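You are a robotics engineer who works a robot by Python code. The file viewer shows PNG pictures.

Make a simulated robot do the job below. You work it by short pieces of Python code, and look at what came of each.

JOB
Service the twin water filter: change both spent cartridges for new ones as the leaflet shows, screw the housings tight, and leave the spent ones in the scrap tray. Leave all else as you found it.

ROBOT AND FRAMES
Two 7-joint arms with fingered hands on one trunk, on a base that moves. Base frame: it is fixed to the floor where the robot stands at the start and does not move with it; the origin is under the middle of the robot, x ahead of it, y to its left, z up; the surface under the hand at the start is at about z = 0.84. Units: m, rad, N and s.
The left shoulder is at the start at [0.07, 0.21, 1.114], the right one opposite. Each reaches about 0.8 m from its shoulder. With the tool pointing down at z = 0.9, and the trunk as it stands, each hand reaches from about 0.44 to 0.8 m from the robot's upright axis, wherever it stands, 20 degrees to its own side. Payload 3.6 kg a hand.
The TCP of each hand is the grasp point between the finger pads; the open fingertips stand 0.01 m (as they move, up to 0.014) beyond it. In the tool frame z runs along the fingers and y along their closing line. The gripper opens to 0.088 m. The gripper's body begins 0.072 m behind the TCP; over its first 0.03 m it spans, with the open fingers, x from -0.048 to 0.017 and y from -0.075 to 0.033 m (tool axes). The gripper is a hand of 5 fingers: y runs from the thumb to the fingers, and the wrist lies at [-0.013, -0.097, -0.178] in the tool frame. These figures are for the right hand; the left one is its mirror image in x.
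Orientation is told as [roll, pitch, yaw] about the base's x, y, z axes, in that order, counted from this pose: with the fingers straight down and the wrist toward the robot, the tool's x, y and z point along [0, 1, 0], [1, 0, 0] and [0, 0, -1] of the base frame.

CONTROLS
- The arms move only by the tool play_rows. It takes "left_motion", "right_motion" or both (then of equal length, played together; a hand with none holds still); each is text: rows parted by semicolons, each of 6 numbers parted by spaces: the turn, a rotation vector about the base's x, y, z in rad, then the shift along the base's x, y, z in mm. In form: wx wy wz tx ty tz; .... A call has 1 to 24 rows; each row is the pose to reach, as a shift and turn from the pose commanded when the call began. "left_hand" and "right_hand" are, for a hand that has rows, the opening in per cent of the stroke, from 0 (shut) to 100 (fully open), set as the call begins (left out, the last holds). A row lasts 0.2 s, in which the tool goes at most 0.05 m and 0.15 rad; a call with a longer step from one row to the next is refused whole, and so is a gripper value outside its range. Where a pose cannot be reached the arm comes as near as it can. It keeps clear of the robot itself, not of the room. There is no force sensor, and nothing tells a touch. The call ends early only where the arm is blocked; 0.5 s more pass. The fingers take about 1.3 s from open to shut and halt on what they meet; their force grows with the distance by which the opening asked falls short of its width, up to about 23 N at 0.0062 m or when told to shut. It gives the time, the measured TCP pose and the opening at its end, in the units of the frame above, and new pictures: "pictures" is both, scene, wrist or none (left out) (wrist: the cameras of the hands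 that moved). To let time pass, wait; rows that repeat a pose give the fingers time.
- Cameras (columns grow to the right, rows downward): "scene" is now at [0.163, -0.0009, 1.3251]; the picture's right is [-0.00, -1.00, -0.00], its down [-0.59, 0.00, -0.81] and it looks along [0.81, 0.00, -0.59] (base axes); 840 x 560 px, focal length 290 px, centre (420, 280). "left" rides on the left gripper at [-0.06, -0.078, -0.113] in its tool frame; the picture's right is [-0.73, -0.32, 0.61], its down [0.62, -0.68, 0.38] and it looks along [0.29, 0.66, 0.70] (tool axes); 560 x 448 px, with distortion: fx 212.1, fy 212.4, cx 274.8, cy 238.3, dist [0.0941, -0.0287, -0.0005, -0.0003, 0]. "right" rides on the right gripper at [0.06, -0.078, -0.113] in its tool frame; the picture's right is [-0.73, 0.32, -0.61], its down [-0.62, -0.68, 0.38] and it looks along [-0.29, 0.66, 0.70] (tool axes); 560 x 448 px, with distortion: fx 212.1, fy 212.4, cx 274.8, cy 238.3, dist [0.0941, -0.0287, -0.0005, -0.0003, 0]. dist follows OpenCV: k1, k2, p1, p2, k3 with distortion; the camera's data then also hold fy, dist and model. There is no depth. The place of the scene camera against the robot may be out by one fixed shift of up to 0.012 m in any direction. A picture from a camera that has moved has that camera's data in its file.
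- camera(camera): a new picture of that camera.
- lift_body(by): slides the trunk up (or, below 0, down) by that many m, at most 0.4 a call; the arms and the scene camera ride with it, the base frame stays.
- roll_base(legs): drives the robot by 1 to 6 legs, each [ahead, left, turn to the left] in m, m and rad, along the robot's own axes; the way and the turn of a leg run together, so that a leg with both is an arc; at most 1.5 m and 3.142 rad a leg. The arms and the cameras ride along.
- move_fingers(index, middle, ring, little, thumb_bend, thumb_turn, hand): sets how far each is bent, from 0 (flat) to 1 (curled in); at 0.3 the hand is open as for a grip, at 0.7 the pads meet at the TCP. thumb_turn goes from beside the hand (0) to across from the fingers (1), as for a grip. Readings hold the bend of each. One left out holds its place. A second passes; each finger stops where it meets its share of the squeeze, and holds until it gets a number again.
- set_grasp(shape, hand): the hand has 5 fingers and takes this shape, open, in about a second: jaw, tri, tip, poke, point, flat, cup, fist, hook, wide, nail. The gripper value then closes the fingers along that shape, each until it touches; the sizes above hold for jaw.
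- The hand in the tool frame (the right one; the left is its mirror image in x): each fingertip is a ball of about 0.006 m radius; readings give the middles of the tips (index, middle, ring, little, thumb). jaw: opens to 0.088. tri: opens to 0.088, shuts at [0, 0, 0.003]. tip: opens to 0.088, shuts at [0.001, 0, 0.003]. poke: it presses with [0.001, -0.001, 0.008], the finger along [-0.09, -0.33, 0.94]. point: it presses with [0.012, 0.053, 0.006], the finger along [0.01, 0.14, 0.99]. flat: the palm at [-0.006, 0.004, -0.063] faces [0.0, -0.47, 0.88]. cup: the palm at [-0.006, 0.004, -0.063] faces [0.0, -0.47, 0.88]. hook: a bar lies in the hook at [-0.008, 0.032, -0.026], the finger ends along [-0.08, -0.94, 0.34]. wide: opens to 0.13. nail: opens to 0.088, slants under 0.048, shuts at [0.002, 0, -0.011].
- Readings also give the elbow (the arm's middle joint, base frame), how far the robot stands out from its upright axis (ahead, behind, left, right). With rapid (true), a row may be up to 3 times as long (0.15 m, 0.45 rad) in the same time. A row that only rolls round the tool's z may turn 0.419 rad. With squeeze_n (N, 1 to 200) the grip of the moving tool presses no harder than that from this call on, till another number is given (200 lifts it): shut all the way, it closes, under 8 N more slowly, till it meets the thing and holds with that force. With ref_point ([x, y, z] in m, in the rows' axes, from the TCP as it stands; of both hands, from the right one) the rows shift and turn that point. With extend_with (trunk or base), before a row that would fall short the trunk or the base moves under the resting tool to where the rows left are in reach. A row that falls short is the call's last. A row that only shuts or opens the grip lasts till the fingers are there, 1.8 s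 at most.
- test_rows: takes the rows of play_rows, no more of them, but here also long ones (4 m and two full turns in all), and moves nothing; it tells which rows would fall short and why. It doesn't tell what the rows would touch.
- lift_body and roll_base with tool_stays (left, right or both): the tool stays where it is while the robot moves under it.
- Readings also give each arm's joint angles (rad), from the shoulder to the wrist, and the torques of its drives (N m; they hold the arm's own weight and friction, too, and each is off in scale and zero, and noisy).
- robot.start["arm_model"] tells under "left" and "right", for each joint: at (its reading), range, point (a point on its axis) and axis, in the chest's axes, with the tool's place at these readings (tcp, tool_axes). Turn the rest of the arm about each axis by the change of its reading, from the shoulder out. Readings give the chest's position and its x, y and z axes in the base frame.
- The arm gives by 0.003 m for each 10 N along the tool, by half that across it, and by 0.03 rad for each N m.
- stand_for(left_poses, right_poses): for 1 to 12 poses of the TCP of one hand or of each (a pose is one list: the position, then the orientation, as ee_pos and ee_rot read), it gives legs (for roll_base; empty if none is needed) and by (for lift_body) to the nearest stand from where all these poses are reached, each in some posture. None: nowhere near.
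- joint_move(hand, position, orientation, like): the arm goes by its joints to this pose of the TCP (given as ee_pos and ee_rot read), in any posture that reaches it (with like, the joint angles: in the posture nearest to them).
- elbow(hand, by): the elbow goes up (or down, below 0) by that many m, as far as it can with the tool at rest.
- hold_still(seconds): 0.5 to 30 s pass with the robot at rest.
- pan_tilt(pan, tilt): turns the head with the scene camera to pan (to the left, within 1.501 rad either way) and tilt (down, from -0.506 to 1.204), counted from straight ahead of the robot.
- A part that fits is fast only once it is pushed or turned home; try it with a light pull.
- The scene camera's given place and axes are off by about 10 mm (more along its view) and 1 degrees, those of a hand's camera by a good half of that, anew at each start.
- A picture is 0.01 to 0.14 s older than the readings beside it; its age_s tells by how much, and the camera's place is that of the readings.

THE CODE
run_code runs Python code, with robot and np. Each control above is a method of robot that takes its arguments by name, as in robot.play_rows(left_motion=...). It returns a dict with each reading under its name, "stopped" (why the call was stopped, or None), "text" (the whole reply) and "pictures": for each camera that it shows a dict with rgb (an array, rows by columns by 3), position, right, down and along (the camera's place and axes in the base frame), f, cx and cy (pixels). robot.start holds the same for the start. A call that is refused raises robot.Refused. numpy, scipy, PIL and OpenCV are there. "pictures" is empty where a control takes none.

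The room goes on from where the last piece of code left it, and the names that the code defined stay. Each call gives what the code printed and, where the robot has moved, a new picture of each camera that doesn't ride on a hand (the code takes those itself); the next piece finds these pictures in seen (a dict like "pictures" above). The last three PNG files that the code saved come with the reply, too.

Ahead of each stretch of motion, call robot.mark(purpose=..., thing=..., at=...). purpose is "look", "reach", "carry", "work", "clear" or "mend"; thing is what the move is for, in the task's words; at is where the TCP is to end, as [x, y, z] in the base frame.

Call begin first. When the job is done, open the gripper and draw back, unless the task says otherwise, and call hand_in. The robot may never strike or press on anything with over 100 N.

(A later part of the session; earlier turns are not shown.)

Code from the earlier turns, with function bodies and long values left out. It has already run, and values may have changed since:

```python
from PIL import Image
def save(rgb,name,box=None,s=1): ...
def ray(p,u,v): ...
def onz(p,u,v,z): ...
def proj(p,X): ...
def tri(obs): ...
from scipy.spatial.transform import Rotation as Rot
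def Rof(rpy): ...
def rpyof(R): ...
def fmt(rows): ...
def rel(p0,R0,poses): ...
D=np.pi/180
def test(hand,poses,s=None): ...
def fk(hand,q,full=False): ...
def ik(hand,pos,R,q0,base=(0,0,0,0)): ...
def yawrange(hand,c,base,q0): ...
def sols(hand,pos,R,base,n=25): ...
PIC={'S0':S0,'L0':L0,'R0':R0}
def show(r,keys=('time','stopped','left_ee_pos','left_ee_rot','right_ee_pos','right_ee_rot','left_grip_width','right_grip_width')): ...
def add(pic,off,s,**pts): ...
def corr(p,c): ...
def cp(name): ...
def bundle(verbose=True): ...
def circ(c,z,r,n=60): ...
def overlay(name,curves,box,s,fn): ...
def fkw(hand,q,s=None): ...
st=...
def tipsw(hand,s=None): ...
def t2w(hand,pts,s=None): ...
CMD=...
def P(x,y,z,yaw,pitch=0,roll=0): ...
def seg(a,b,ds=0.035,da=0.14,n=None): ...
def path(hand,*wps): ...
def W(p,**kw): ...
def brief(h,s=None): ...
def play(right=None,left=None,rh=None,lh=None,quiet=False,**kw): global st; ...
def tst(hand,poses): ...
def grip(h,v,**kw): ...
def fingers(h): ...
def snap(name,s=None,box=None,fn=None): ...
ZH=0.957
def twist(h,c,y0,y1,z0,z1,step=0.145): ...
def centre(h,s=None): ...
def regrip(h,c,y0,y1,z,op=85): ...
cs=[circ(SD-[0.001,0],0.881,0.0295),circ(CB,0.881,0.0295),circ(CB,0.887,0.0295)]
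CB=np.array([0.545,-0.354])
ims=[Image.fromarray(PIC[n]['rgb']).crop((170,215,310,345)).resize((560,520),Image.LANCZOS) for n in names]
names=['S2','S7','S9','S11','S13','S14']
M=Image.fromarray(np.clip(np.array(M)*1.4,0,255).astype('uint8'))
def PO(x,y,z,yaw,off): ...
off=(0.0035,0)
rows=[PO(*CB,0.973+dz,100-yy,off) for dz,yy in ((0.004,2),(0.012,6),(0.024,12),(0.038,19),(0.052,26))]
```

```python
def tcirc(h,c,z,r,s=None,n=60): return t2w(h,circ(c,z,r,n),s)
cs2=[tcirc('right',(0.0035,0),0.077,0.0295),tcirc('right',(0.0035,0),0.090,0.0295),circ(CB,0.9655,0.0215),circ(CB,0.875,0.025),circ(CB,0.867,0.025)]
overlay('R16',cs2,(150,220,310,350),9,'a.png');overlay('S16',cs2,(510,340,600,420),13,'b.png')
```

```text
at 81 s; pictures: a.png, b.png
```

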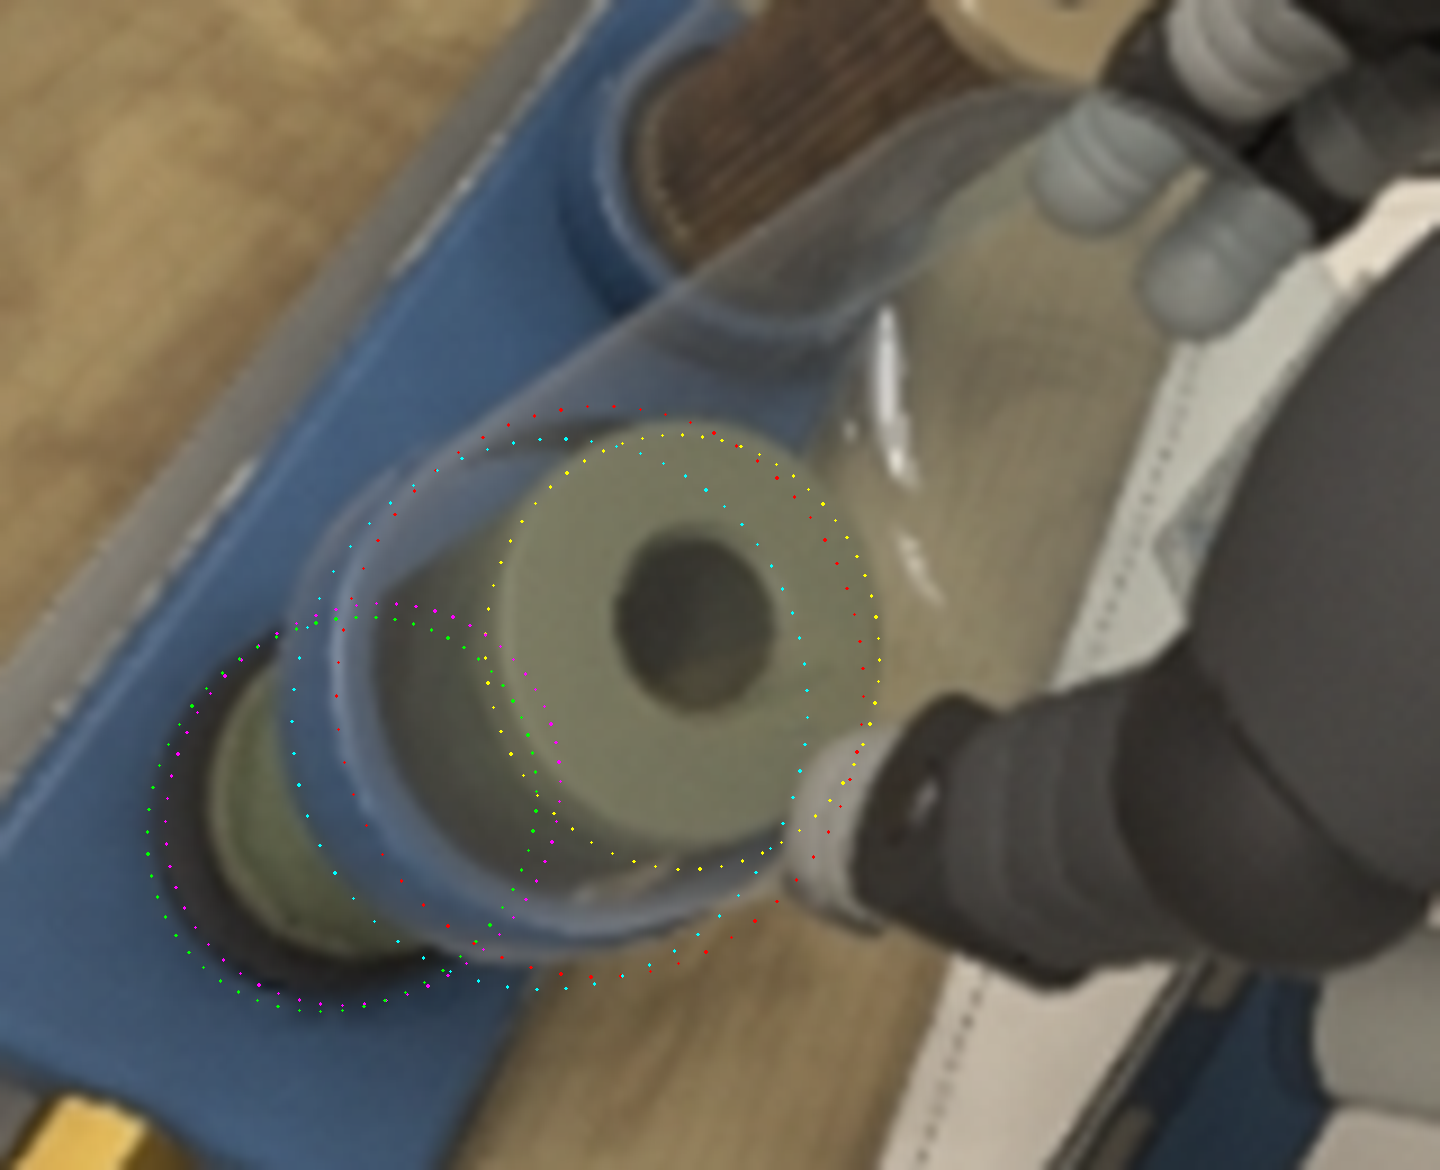

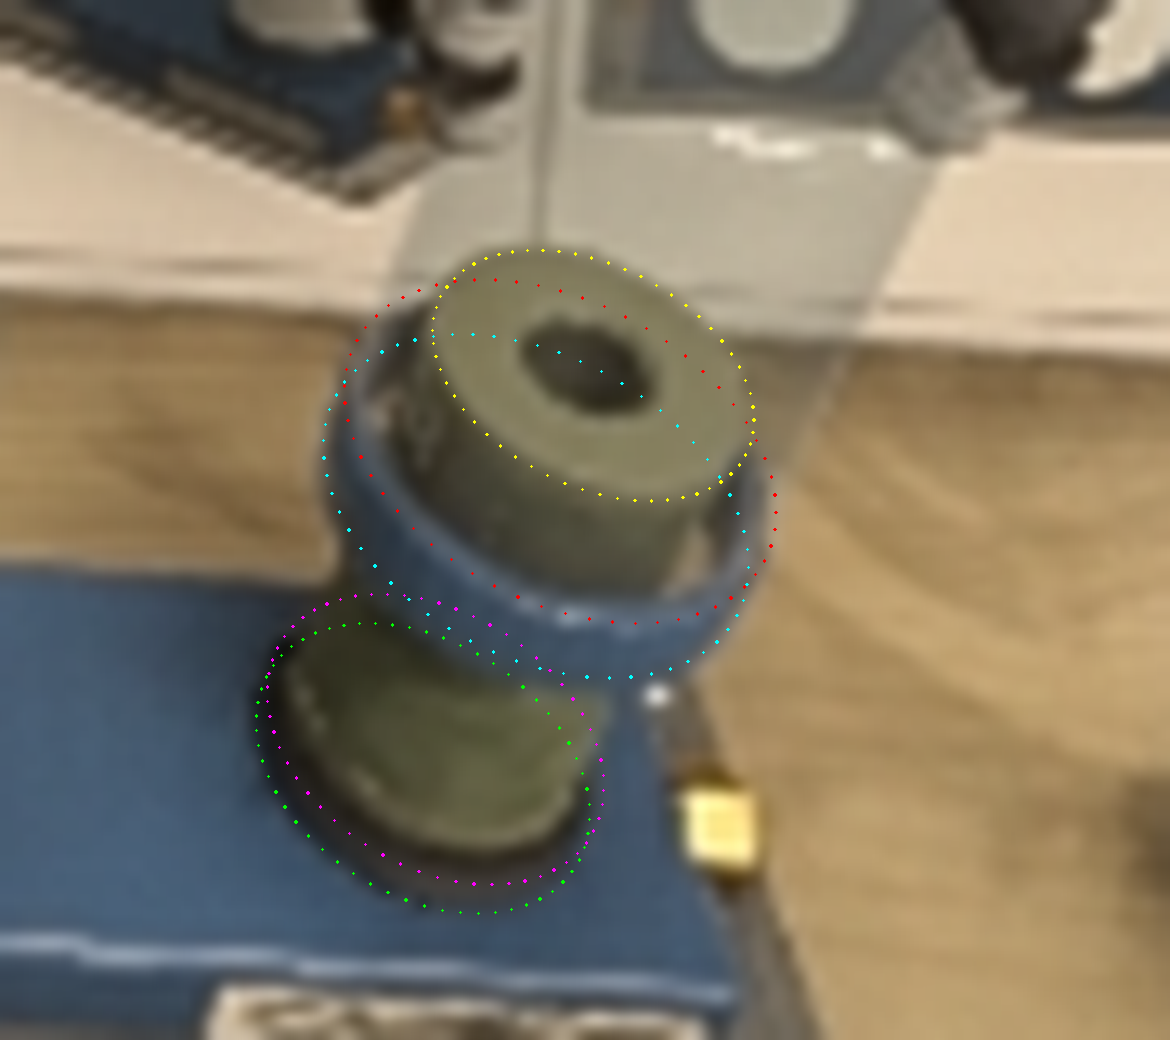

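```python
A=np.array([0.43,-0.37])
rows=[PO(*CB,1.05,68,off),PO(*CB,1.072,62,off),PO(CB[0]-0.02,CB[1]-0.003,1.08,60,off),PO(CB[0]-0.055,CB[1]-0.008,1.078,60,off),PO(A[0]+0.025,A[1]+0.003,1.065,60,off),PO(A[0]+0.005,A[1],1.035,60,off),PO(*A,1.0,60,off),PO(*A,0.97,60,off),PO(*A,0.948,60,off),PO(*A,0.937,60,off)]
t=tst('right',rows);print(t)
if t.startswith('every'):
    play(right=rows);fingers('right')
    play(right=[PO(*A,0.932,60,off),PO(*A,0.9275,60,off)]);fingers('right');centre('right')
snap('R17',4,(100,150,400,420))
snap('S17',8,(480,370,640,490))
```

```text
every row is in reach
t 84.3 right stopped: None pos [0.4328, -0.3729, 0.9366] rot [ 0.1 -0.2 60.1] err mm [-0.2 -1.2 -0.4] rerr [ 0.2 -0.   0.1] w 0.0433
  tips [[0.0061, 0.0306, 0.0039], [-0.007, 0.0298, 0.003], [-0.0211, -0.0032, -0.0553], [-0.0312, -0.0047, -0.0589], [-0.0005, -0.0307, 0.004]] bend [0.47, 0.48, 1.0, 1.0, 0.55, 1.0] 
  q [1.658, 1.515, -1.998, 2.059, 1.939, -0.796, -0.925] tq [6.14, -1.5, 4.78, 1.51, 0.33, 0.3, 0.01]
t 85.2 right stopped: None pos [0.4341, -0.3718, 0.9324] rot [-0.1 -0.3 59.8] err mm [ 1.1 -0.1  4.9] rerr [ 0.2 -0.2 -0.2] w 0.0431
  tips [[0.0061, 0.0306, 0.0039], [-0.007, 0.0298, 0.003], [-0.0211, -0.0032, -0.0553], [-0.0312, -0.0047, -0.0589], [-0.0009, -0.031, 0.0014]] bend [0.47, 0.48, 1.0, 1.0, 0.55, 1.0] 
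  q [1.642, 1.508, -2.004, 2.053, 1.939, -0.775, -0.935] tq [3.7, -1.47, 1.24, 1.36, -0.21, -0.34, -0.05]
  grip centre tool [ 1.4 -0.1] r 31.0 world [ 0.4329 -0.3711  0.9294] tip z [0.0039 0.003  0.0014]
at 85 s; pictures: scene, r.png, s.png
```

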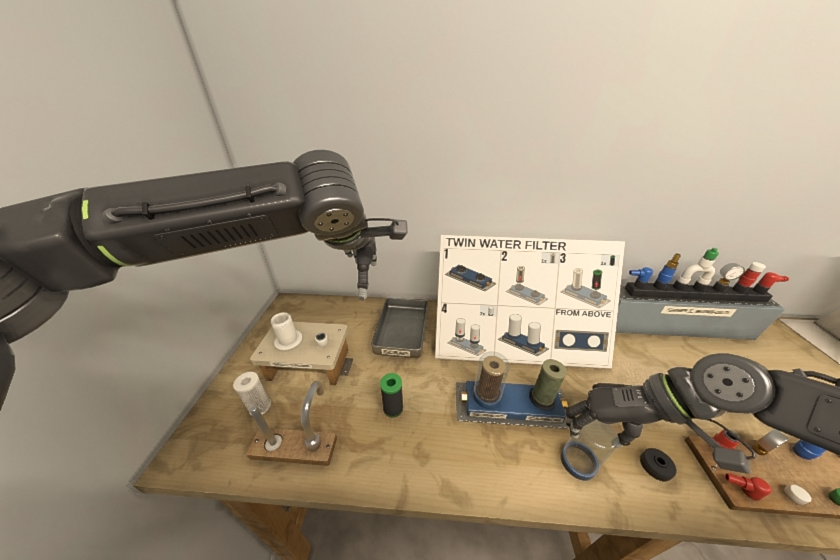

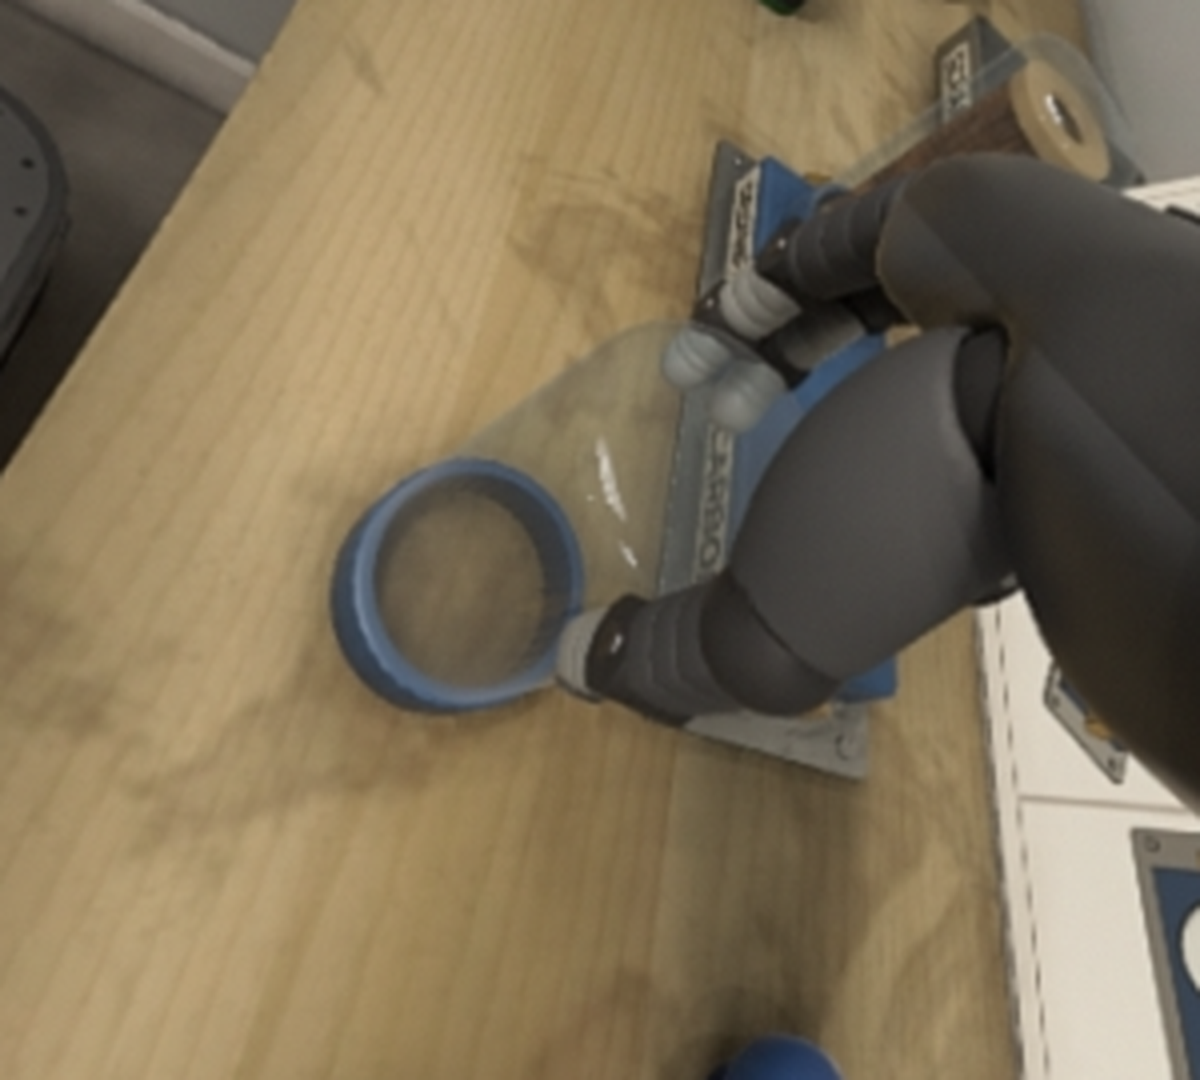

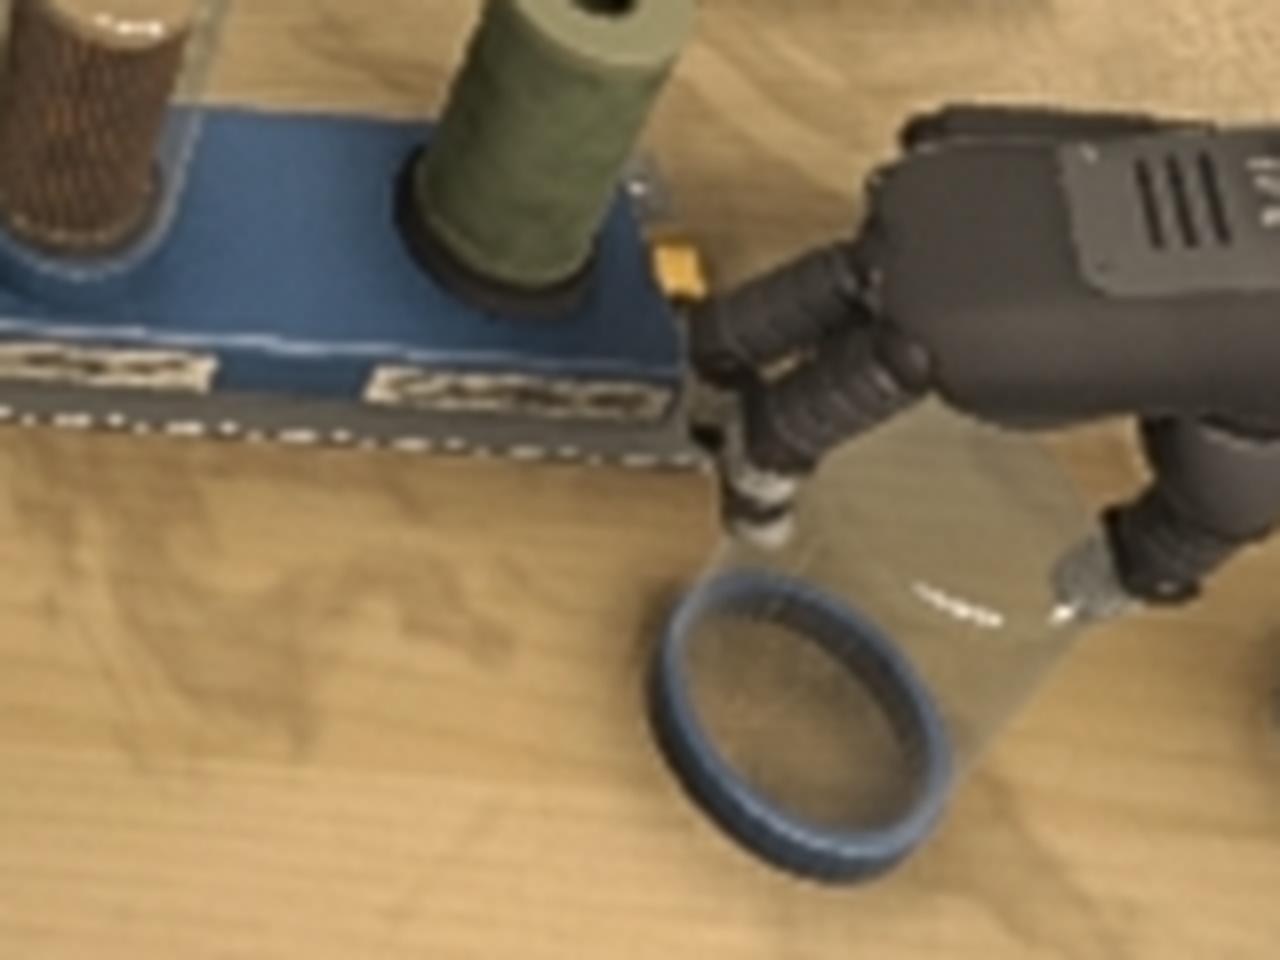

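```python
def spline(h,wps,ds=0.04,da=0.14,ease=True):
    # wps: list of (x,y,z,yaw[,pitch]); smooth path through them from the commanded pose
    from scipy.interpolate import PchipInterpolator
    r0=rpyof(CMD[h][1])/D
    K=np.array([[*CMD[h][0],r0[2],r0[1]]]+[list(w)+[0]*(5-len(w)) for w in wps],float)
    cost=lambda d: np.maximum(np.linalg.norm(d[:,:3],axis=1)/ds,np.linalg.norm(d[:,3:],axis=1)*D/da)
    s=np.r_[0,np.cumsum(cost(np.diff(K,axis=0))+1e-6)]
    f=PchipInterpolator(s,K);u=np.linspace(0,s[-1],400);Q=f(u)
    c=np.r_[0,np.cumsum(cost(np.diff(Q,axis=0)))]
    n=int(np.ceil(c[-1]+(1 if ease else 0)))
    wts=np.ones(n)
    if ease and n>2: wts[0]=wts[-1]=0.5
    t=np.cumsum(wts)/wts.sum()*c[-1]
    return [P(*q[:3],q[3],q[4]) for q in f(np.interp(t,c,u))]
def stretch(h,rows,n):
    allp=[CMD[h]]+rows;out=[]
    for k in range(1,n+1):
        t=k/n*len(rows);i=min(int(t),len(rows)-1);a,b=allp[i],allp[i+1];f=t-i
        out.append((a[0]+(b[0]-a[0])*f,Rot.from_rotvec(Rot.from_matrix(b[1]@a[1].T).as_rotvec()*f).as_matrix()@a[1]))
    return out
SD=np.array([0.5716,-0.2457])
robot.mark(purpose='clear',thing='carbon housing',at=[0.433,-0.372,0.99])
play(right=[P(0.4335,-0.372,0.9315,60)],rh=85)
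if st['right_grip_width']<0.06: play(right=[CMD['right']]*2)
rows=spline('right',[(0.434,-0.371,0.965,55),(0.46,-0.345,1.005,25),(0.53,-0.28,1.02,-35),(*SD,1.005,-80)])
print(len(rows),tst('right',rows))
lrows=stretch('left',spline('left',[(0.66,0.02,1.11,-40)]),10)
print(tst('left',lrows))
print(tst('right',[P(*SD,1.005,-80)]+[P(*SD,ZH,a) for a in range(-80,141,10)]))
```

```text
t 85.9 right stopped: None pos [0.4345, -0.3717, 0.9329] rot [ 0.1 -0.1 59.9] err mm [1.  0.3 1.4] rerr [ 0.1  0.  -0.1] w 0.0536
t 86.9 right stopped: None pos [0.4343, -0.3717, 0.9327] rot [ 0.1 -0.2 59.9] err mm [0.8 0.3 1.2] rerr [ 0.2 -0.  -0.1] w 0.074
19 every row is in reach
every row is in reach
every row is in reach
at 87 s; pictures: scene
```

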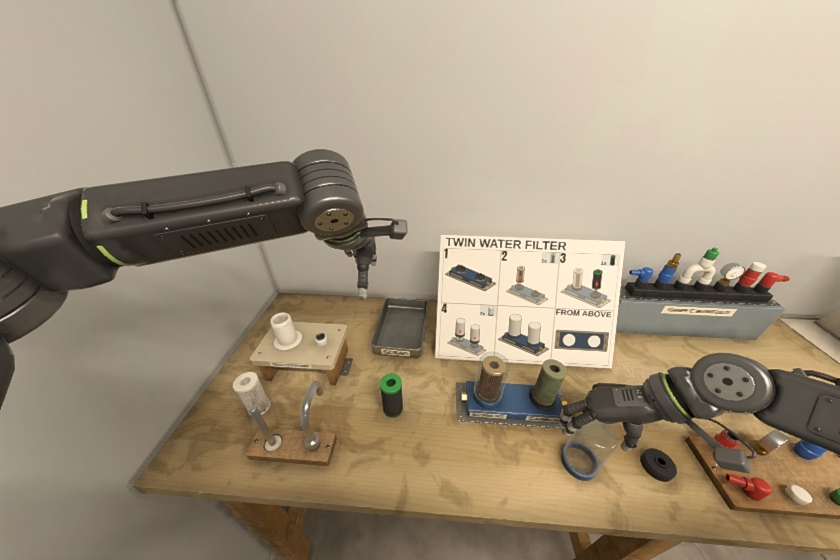

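```python
robot.mark(purpose='reach',thing='sediment housing',at=[float(SD[0]),float(SD[1]),ZH])
rows=spline('right',[(0.434,-0.371,0.965,55),(0.46,-0.345,1.005,22),(0.53,-0.28,1.02,-38),(*SD,1.005,-85)])
t=tst('right',rows+[P(*SD,ZH,-85)]);print(t)
if t.startswith('every') and play(right=rows,left=lrows,rh=90):
    snap('R18');snap('S18');snap('L18',2)
    cs3=[circ(SD,0.9655,0.0215),circ(SD,0.9655,0.0085),circ(SD,0.971,0.028),circ(CB,0.9655,0.0215)]
    overlay('R18',cs3,(150,180,400,380),6,'a.png')
```

```text
every row is in reach
t 92.3 right stopped: None pos [0.5722, -0.2465, 1.003] rot [ -0.1   0.  -84.9] err mm [ 0.6 -0.8 -2. ] rerr [-0.   0.1  0.1] w 0.0787
t 92.3 left stopped: None pos [0.6582, 0.0223, 1.1094] rot [  0.1  -0.1 -39.9] err mm [-1.8  2.3 -0.6] rerr [-0.  -0.1  0.1] w 0.0877
at 92 s; pictures: scene, l.png, a.png
```

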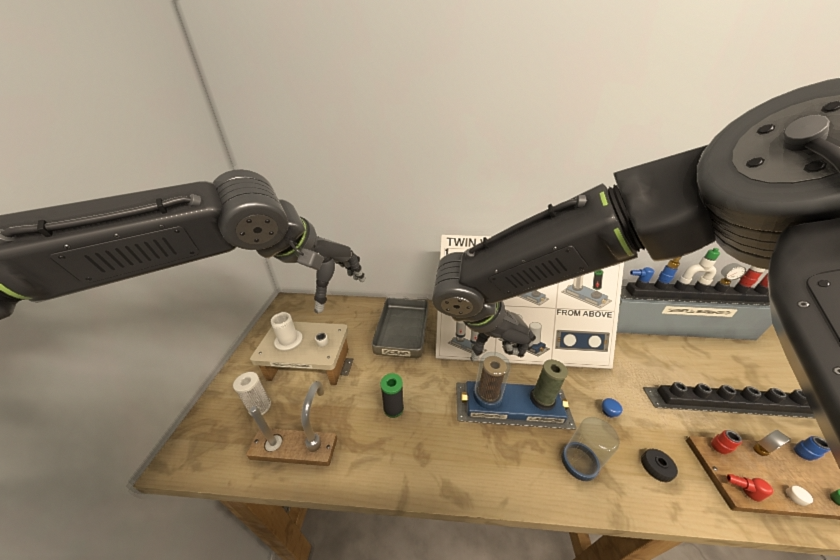

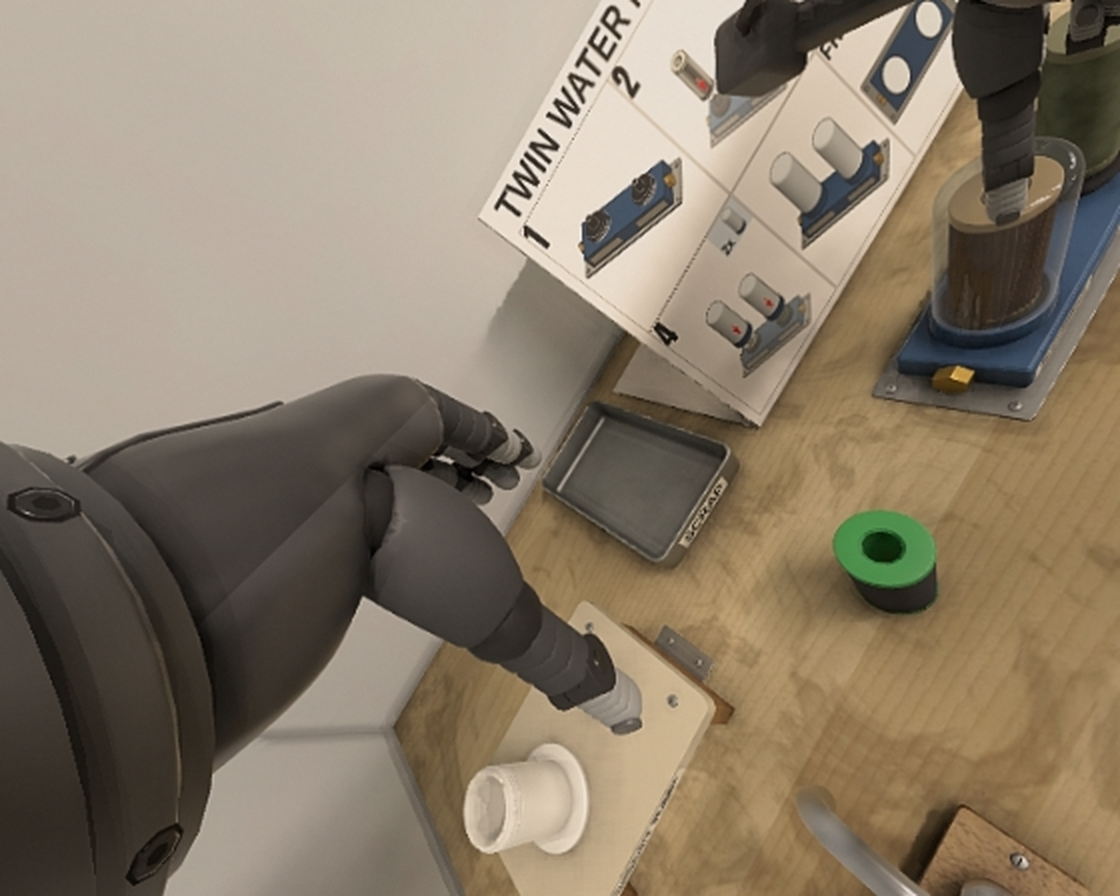

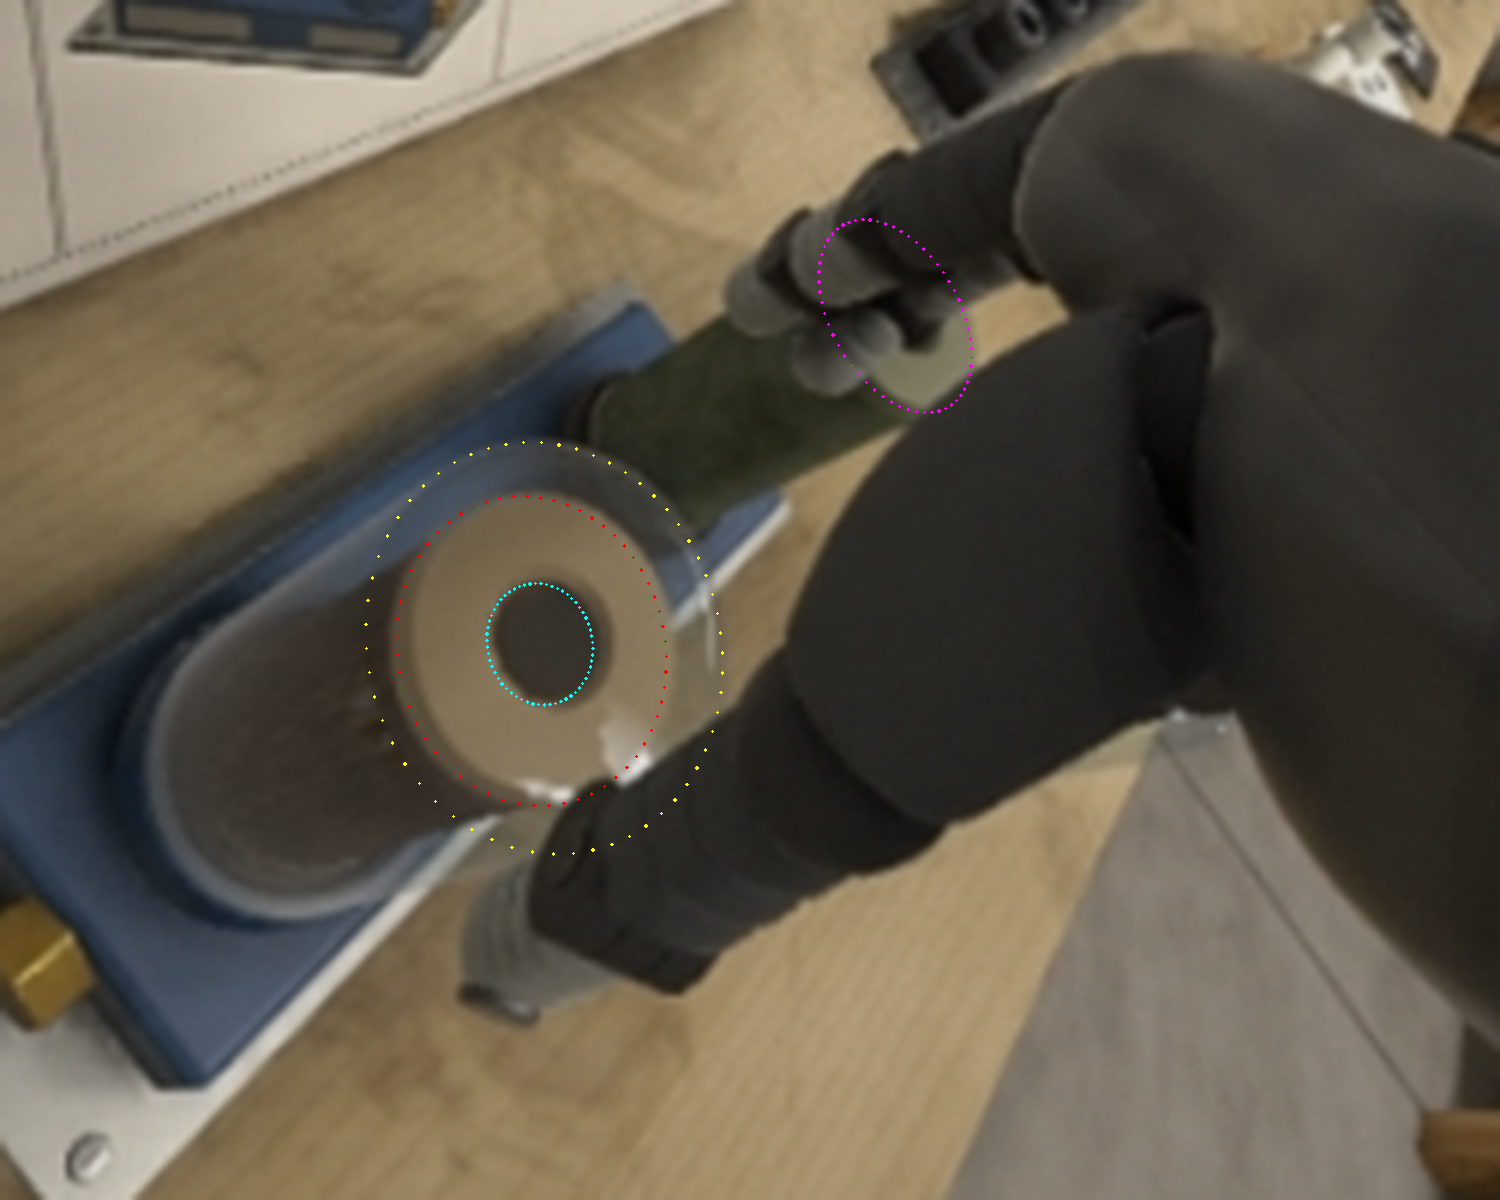

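```python
def stroke(c,y0,y1,z,zend=None,step=0.19):
    sg=np.sign(y1-y0);a=y0+sg*6;b=y1-sg*6
    return [P(*c,z,a)]+twist('right',c,a,b,z,z,step=step)+[P(*c,z if zend is None else zend,y1)]
play(right=[P(*SD,0.99,-85),P(*SD,0.972,-85),P(*SD,0.96,-85),P(*SD,ZH,-85)])
grip('right',0);centre('right');snap('R19')
robot.mark(purpose='work',thing='sediment housing',at=[float(SD[0]),float(SD[1]),ZH+0.01])
rows=stroke(SD,-85,135,ZH+0.001,ZH+0.002);t=tst('right',rows);print(len(rows),t)
if t.startswith('every'):
    play(right=rows);fingers('right');centre('right')
snap('R20',4,(100,150,400,420));snap('S20',8,(430,300,610,440))
```

```text
t 94.2 right stopped: None pos [0.5707, -0.2452, 0.9559] rot [ -0.1  -0.1 -84.9] err mm [-0.9  0.5 -1.1] rerr [-0.1  0.   0.1] w 0.0787
t 95.8 right stopped: None pos [0.5708, -0.2452, 0.956] rot [ -0.1  -0.1 -84.9] err mm [-0.8  0.5 -1. ] rerr [-0.1  0.   0.1] w 0.054
  grip centre tool [-0.8  0.1] r 33.8 world [ 0.57   -0.2454  0.953 ] tip z [0.0036 0.0033 0.0016]
22 right hand would fall short: row 18, 19, 20, 21, 22 (row 18: joint 3, 6 at its end (1 is at the shoulder); short by 0.002 m and 2.478 rad; another posture of the arm reaches the last pose; with extend_with the robot looks for a place from which the rows are in reach)
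at 96 s; pictures: scene, r.png, s.png
```

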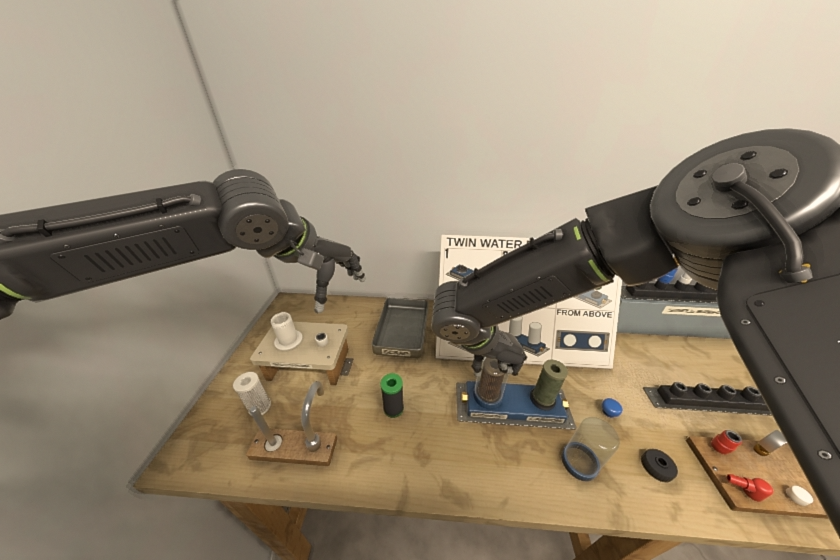

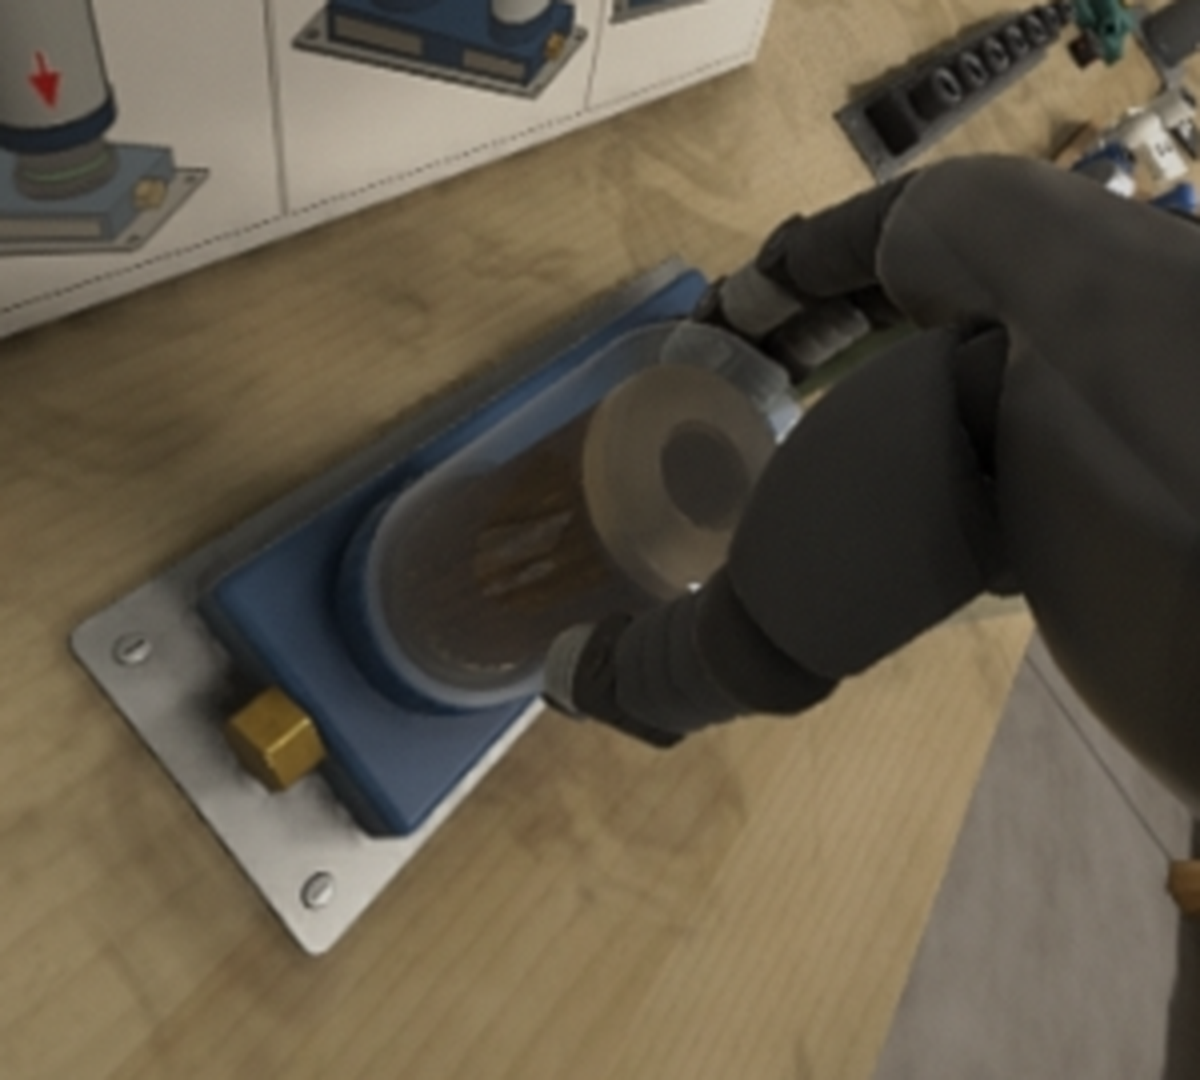

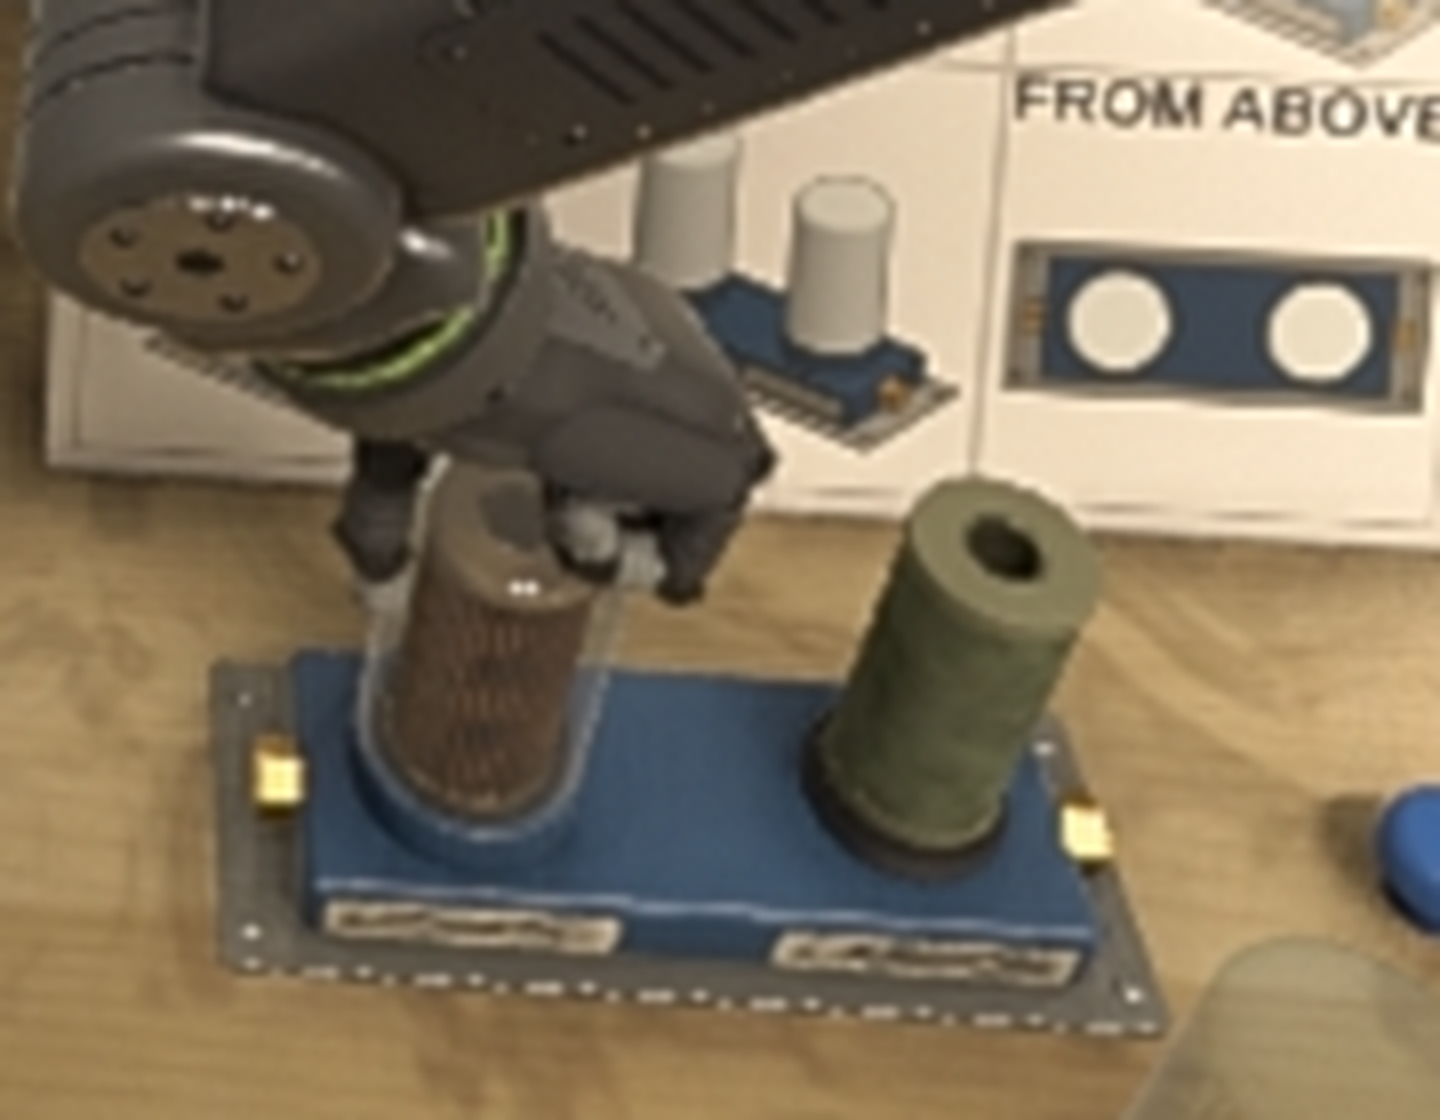

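```python
fingers('right');print(st['right_elbow'],st['chest position'])
for y1,step in ((85,.19),(95,.19),(105,.19),(105,.16),(115,.17),(125,.18)):
    rows=stroke(SD,-85,y1,ZH+0.001,ZH+0.002,step=step)
    print(y1,len(rows),tst('right',rows[:24])[:150])
```

```text
tips [[0.007, 0.033, 0.0036], [-0.0067, 0.0334, 0.0033], [-0.0209, -0.0063, -0.0466], [-0.0299, -0.0069, -0.0514], [0.0003, -0.0337, 0.0016]] bend [0.45, 0.46, 0.95, 0.96, 0.46, 0.99] 
  q [2.023, 0.19, -2.431, 1.742, 1.637, -1.361, 2.679] tq [13.49, -0.22, 2.76, -1.06, -0.16, -0.45, -0.03]
[0.4063, -0.321, 1.3286] [0.1018, -0.0181, 1.2158]
85 17 every row is in reach
95 18 right hand would fall short: row 18 (row 18: joint 3, 6 at its end (1 is at the shoulder); short by 0.003 m and 2.496 rad; another posture of the arm 
105 19 right hand would fall short: row 18, 19 (row 18: joint 3, 6 at its end (1 is at the shoulder); short by 0.001 m and 2.461 rad; another posture of the 
105 22 right hand would fall short: row 21, 22 (row 21: joint 3, 6 at its end (1 is at the shoulder); short by 0.002 m and 2.443 rad; another posture of the 
115 22 right hand would fall short: row 20, 21, 22 (row 20: joint 3, 6 at its end (1 is at the shoulder); short by 0.002 m and 2.443 rad; another posture of 
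125 22 right hand would fall short: row 19, 20, 21, 22 (row 19: joint 3, 6 at its end (1 is at the shoulder); short by 0.003 m and 2.443 rad; another posture
at 96 s; pictures: scene
```

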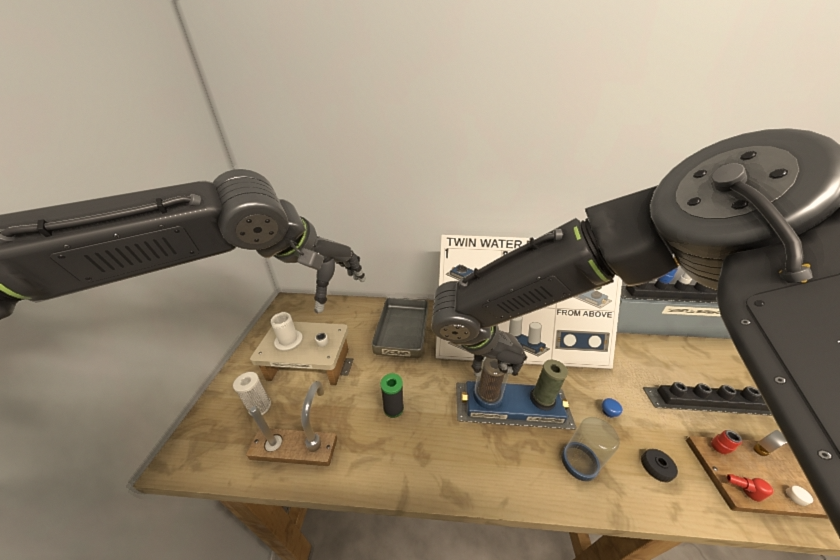

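```python
play(right=stroke(SD,-85,25,ZH+0.001));fingers('right');centre('right');print(st['right_elbow'])
for y1 in (95,110,125,135):
    print(y1,tst('right',stroke(SD,25,y1,ZH+0.001))[:150])
snap('R21',4,(100,150,400,420))
```

```text
t 98.7 right stopped: None pos [0.5729, -0.2469, 0.9585] rot [-0.2  0.1 25. ] err mm [ 1.3 -1.2  0.5] rerr [-0.2  0.   0. ] w 0.0437
  tips [[0.0072, 0.0312, 0.0034], [-0.007, 0.0306, 0.0031], [-0.0213, -0.0045, -0.0549], [-0.0313, -0.0043, -0.0586], [-0.0007, -0.0306, 0.0028]] bend [0.47, 0.48, 1.0, 1.0, 0.55, 1.0] 
  q [1.829, 0.899, -2.157, 2.023, 1.051, -0.632, 0.81] tq [11.55, -1.21, 5.31, -0.12, -0.13, 0.3, -0.03]
  grip centre tool [1.4 0.5] r 31.2 world [ 0.5728 -0.2454  0.9555] tip z [0.0034 0.0031 0.0028]
[0.3, -0.491, 1.2503]
95 every row is in reach
110 every row is in reach
125 every row is in reach
135 every row is in reach
at 99 s; pictures: scene, r.png
```

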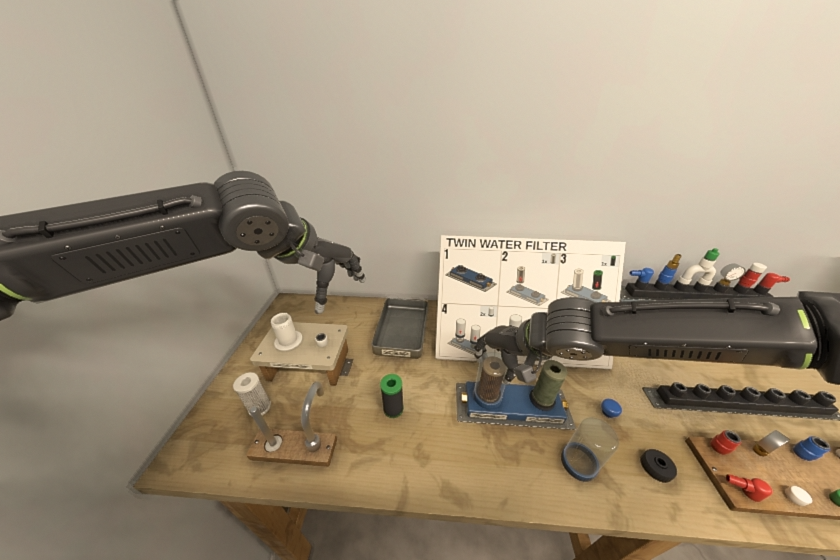

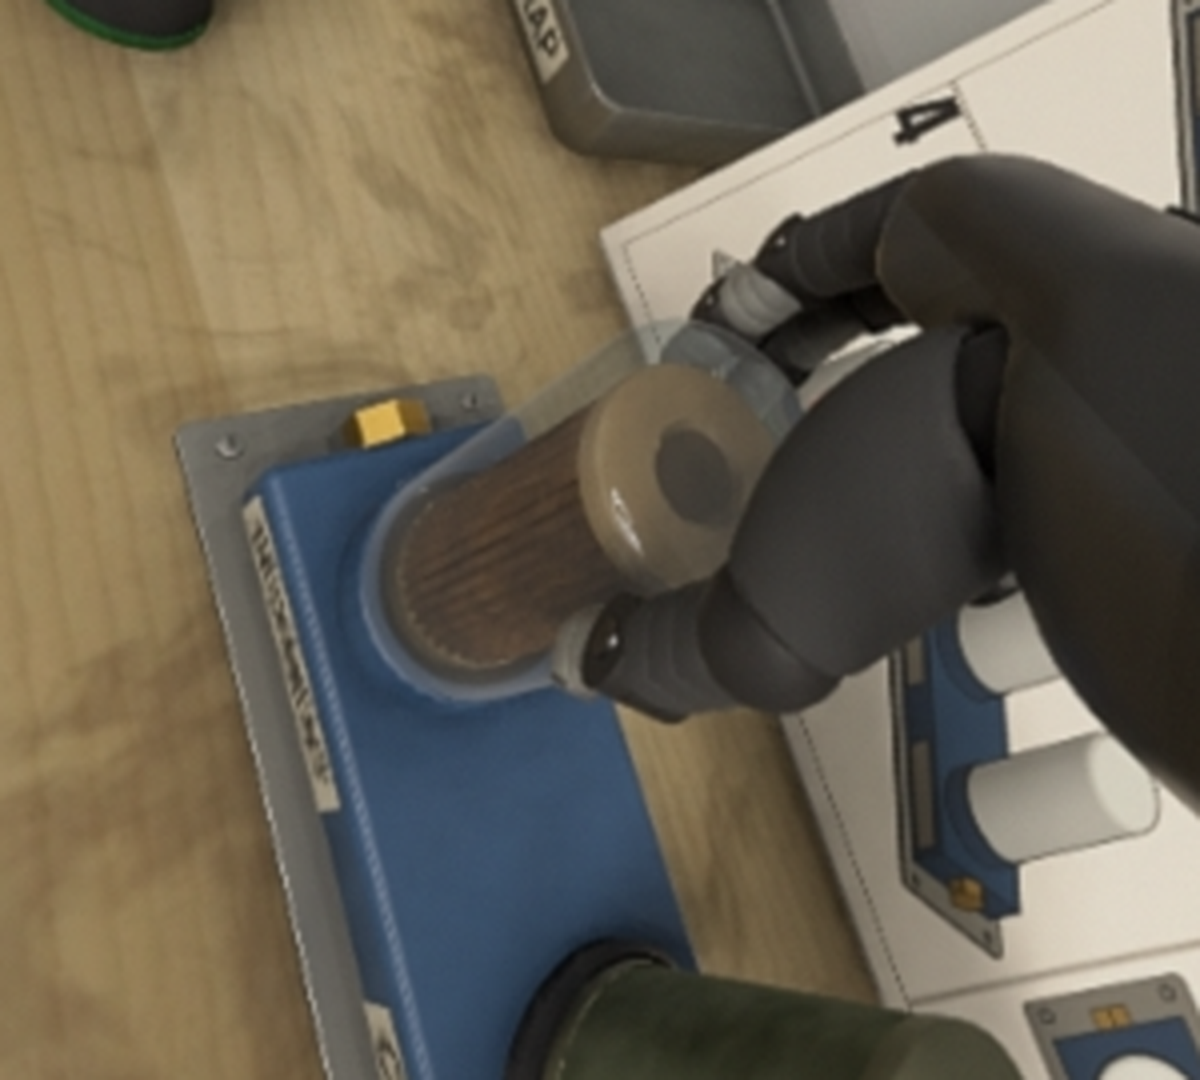

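```python
play(right=twist('right',SD,25,135,ZH+0.001,ZH+0.001,step=0.18));fingers('right');centre('right');print(st['right_elbow'],st['chest position'])
snap('R22');snap('S22')
def back(c,y0,y1,z,op=80):
    play(right=[P(*c,z,y0)],rh=op,quiet=True)
    if st['right_grip_width']<0.052: play(right=[CMD['right']],quiet=True)
    rows=twist('right',c,y0,y1,z,z,step=0.33)
    return play(right=rows)
def unscrew(c,y0,y1,z,pull=0.0):
    grip('right',0,quiet=True);centre('right')
    mid=25
    ok=play(right=[P(*c,z+0.001,y0+6)]+twist('right',c,y0+6,mid,z+0.001,z+0.001,step=0.2),quiet=True)
    rows=stroke(c,mid,y1,z+0.001+pull/2,z+0.002+pull,step=0.2);t=tst('right',rows)
    if not (ok and t.startswith('every')): print(t);return False
    ok=play(right=rows);fingers('right');centre('right');return ok
if back(SD,135,-85,ZH+0.0018): unscrew(SD,-85,135,ZH+0.0018)
snap('R23',4,(100,150,400,420));snap('S23');
cs=[circ(SD,0.881,0.0295),circ(SD,0.887,0.0295)]
overlay('S23',cs,(450,370,560,420),12,'a.png')
```

```text
t 101.6 right stopped: None pos [0.5722, -0.2458, 0.9599] rot [ -0.2  -0.5 135.2] err mm [ 0.6 -0.1  1.9] rerr [0.4 0.2 0.2] w 0.0426
  tips [[0.0063, 0.0294, 0.0029], [-0.008, 0.0299, 0.0031], [-0.0213, -0.0045, -0.0549], [-0.0313, -0.0043, -0.0586], [-0.0014, -0.0318, 0.0021]] bend [0.48, 0.48, 1.0, 1.0, 0.55, 1.0] 
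  q [1.773, 0.469, -2.211, 1.229, 2.576, -1.412, -2.098] tq [13.43, -0.64, 1.97, -0.54, 0.15, -0.95, 0.02]
  grip centre tool [-1.9 -0.7] r 31.2 world [ 0.574  -0.2449  0.9569] tip z [0.0029 0.0031 0.0021]
[0.3933, -0.399, 1.2519] [0.1037, -0.0183, 1.2114]
t 106.3 right stopped: None pos [0.571, -0.2455, 0.9594] rot [  0.1  -0.1 -84.9] err mm [-0.6  0.2  0.6] rerr [-0.1 -0.1  0.1] w 0.0705
  grip centre tool [3.1 0.6] r 32.1 world [ 0.5749 -0.2438  0.9555] tip z [0.003  0.0025 0.0023]
t 113.4 right stopped: None pos [0.5719, -0.2449, 0.9606] rot [ -0.5  -0.2 135. ] err mm [ 0.3  0.8 -0.2] rerr [ 0.5 -0.2  0. ] w 0.0431
  tips [[0.0074, 0.0294, 0.0033], [-0.0075, 0.0297, 0.0026], [-0.0209, -0.0031, -0.0546], [-0.031, -0.0047, -0.059], [-0.0006, -0.0313, 0.0026]] bend [0.48, 0.48, 1.0, 1.0, 0.55, 1.0] 
  q [1.77, 0.478, -2.197, 1.237, 2.562, -1.408, -2.087] tq [14.44, -1.25, 3.1, 0.13, 0.51, -0.6, 0.05]
  grip centre tool [-0.7 -0.4] r 30.9 world [ 0.5727 -0.2447  0.9576] tip z [0.0033 0.0026 0.0026]
at 113 s; pictures: scene, r.png, a.png
```

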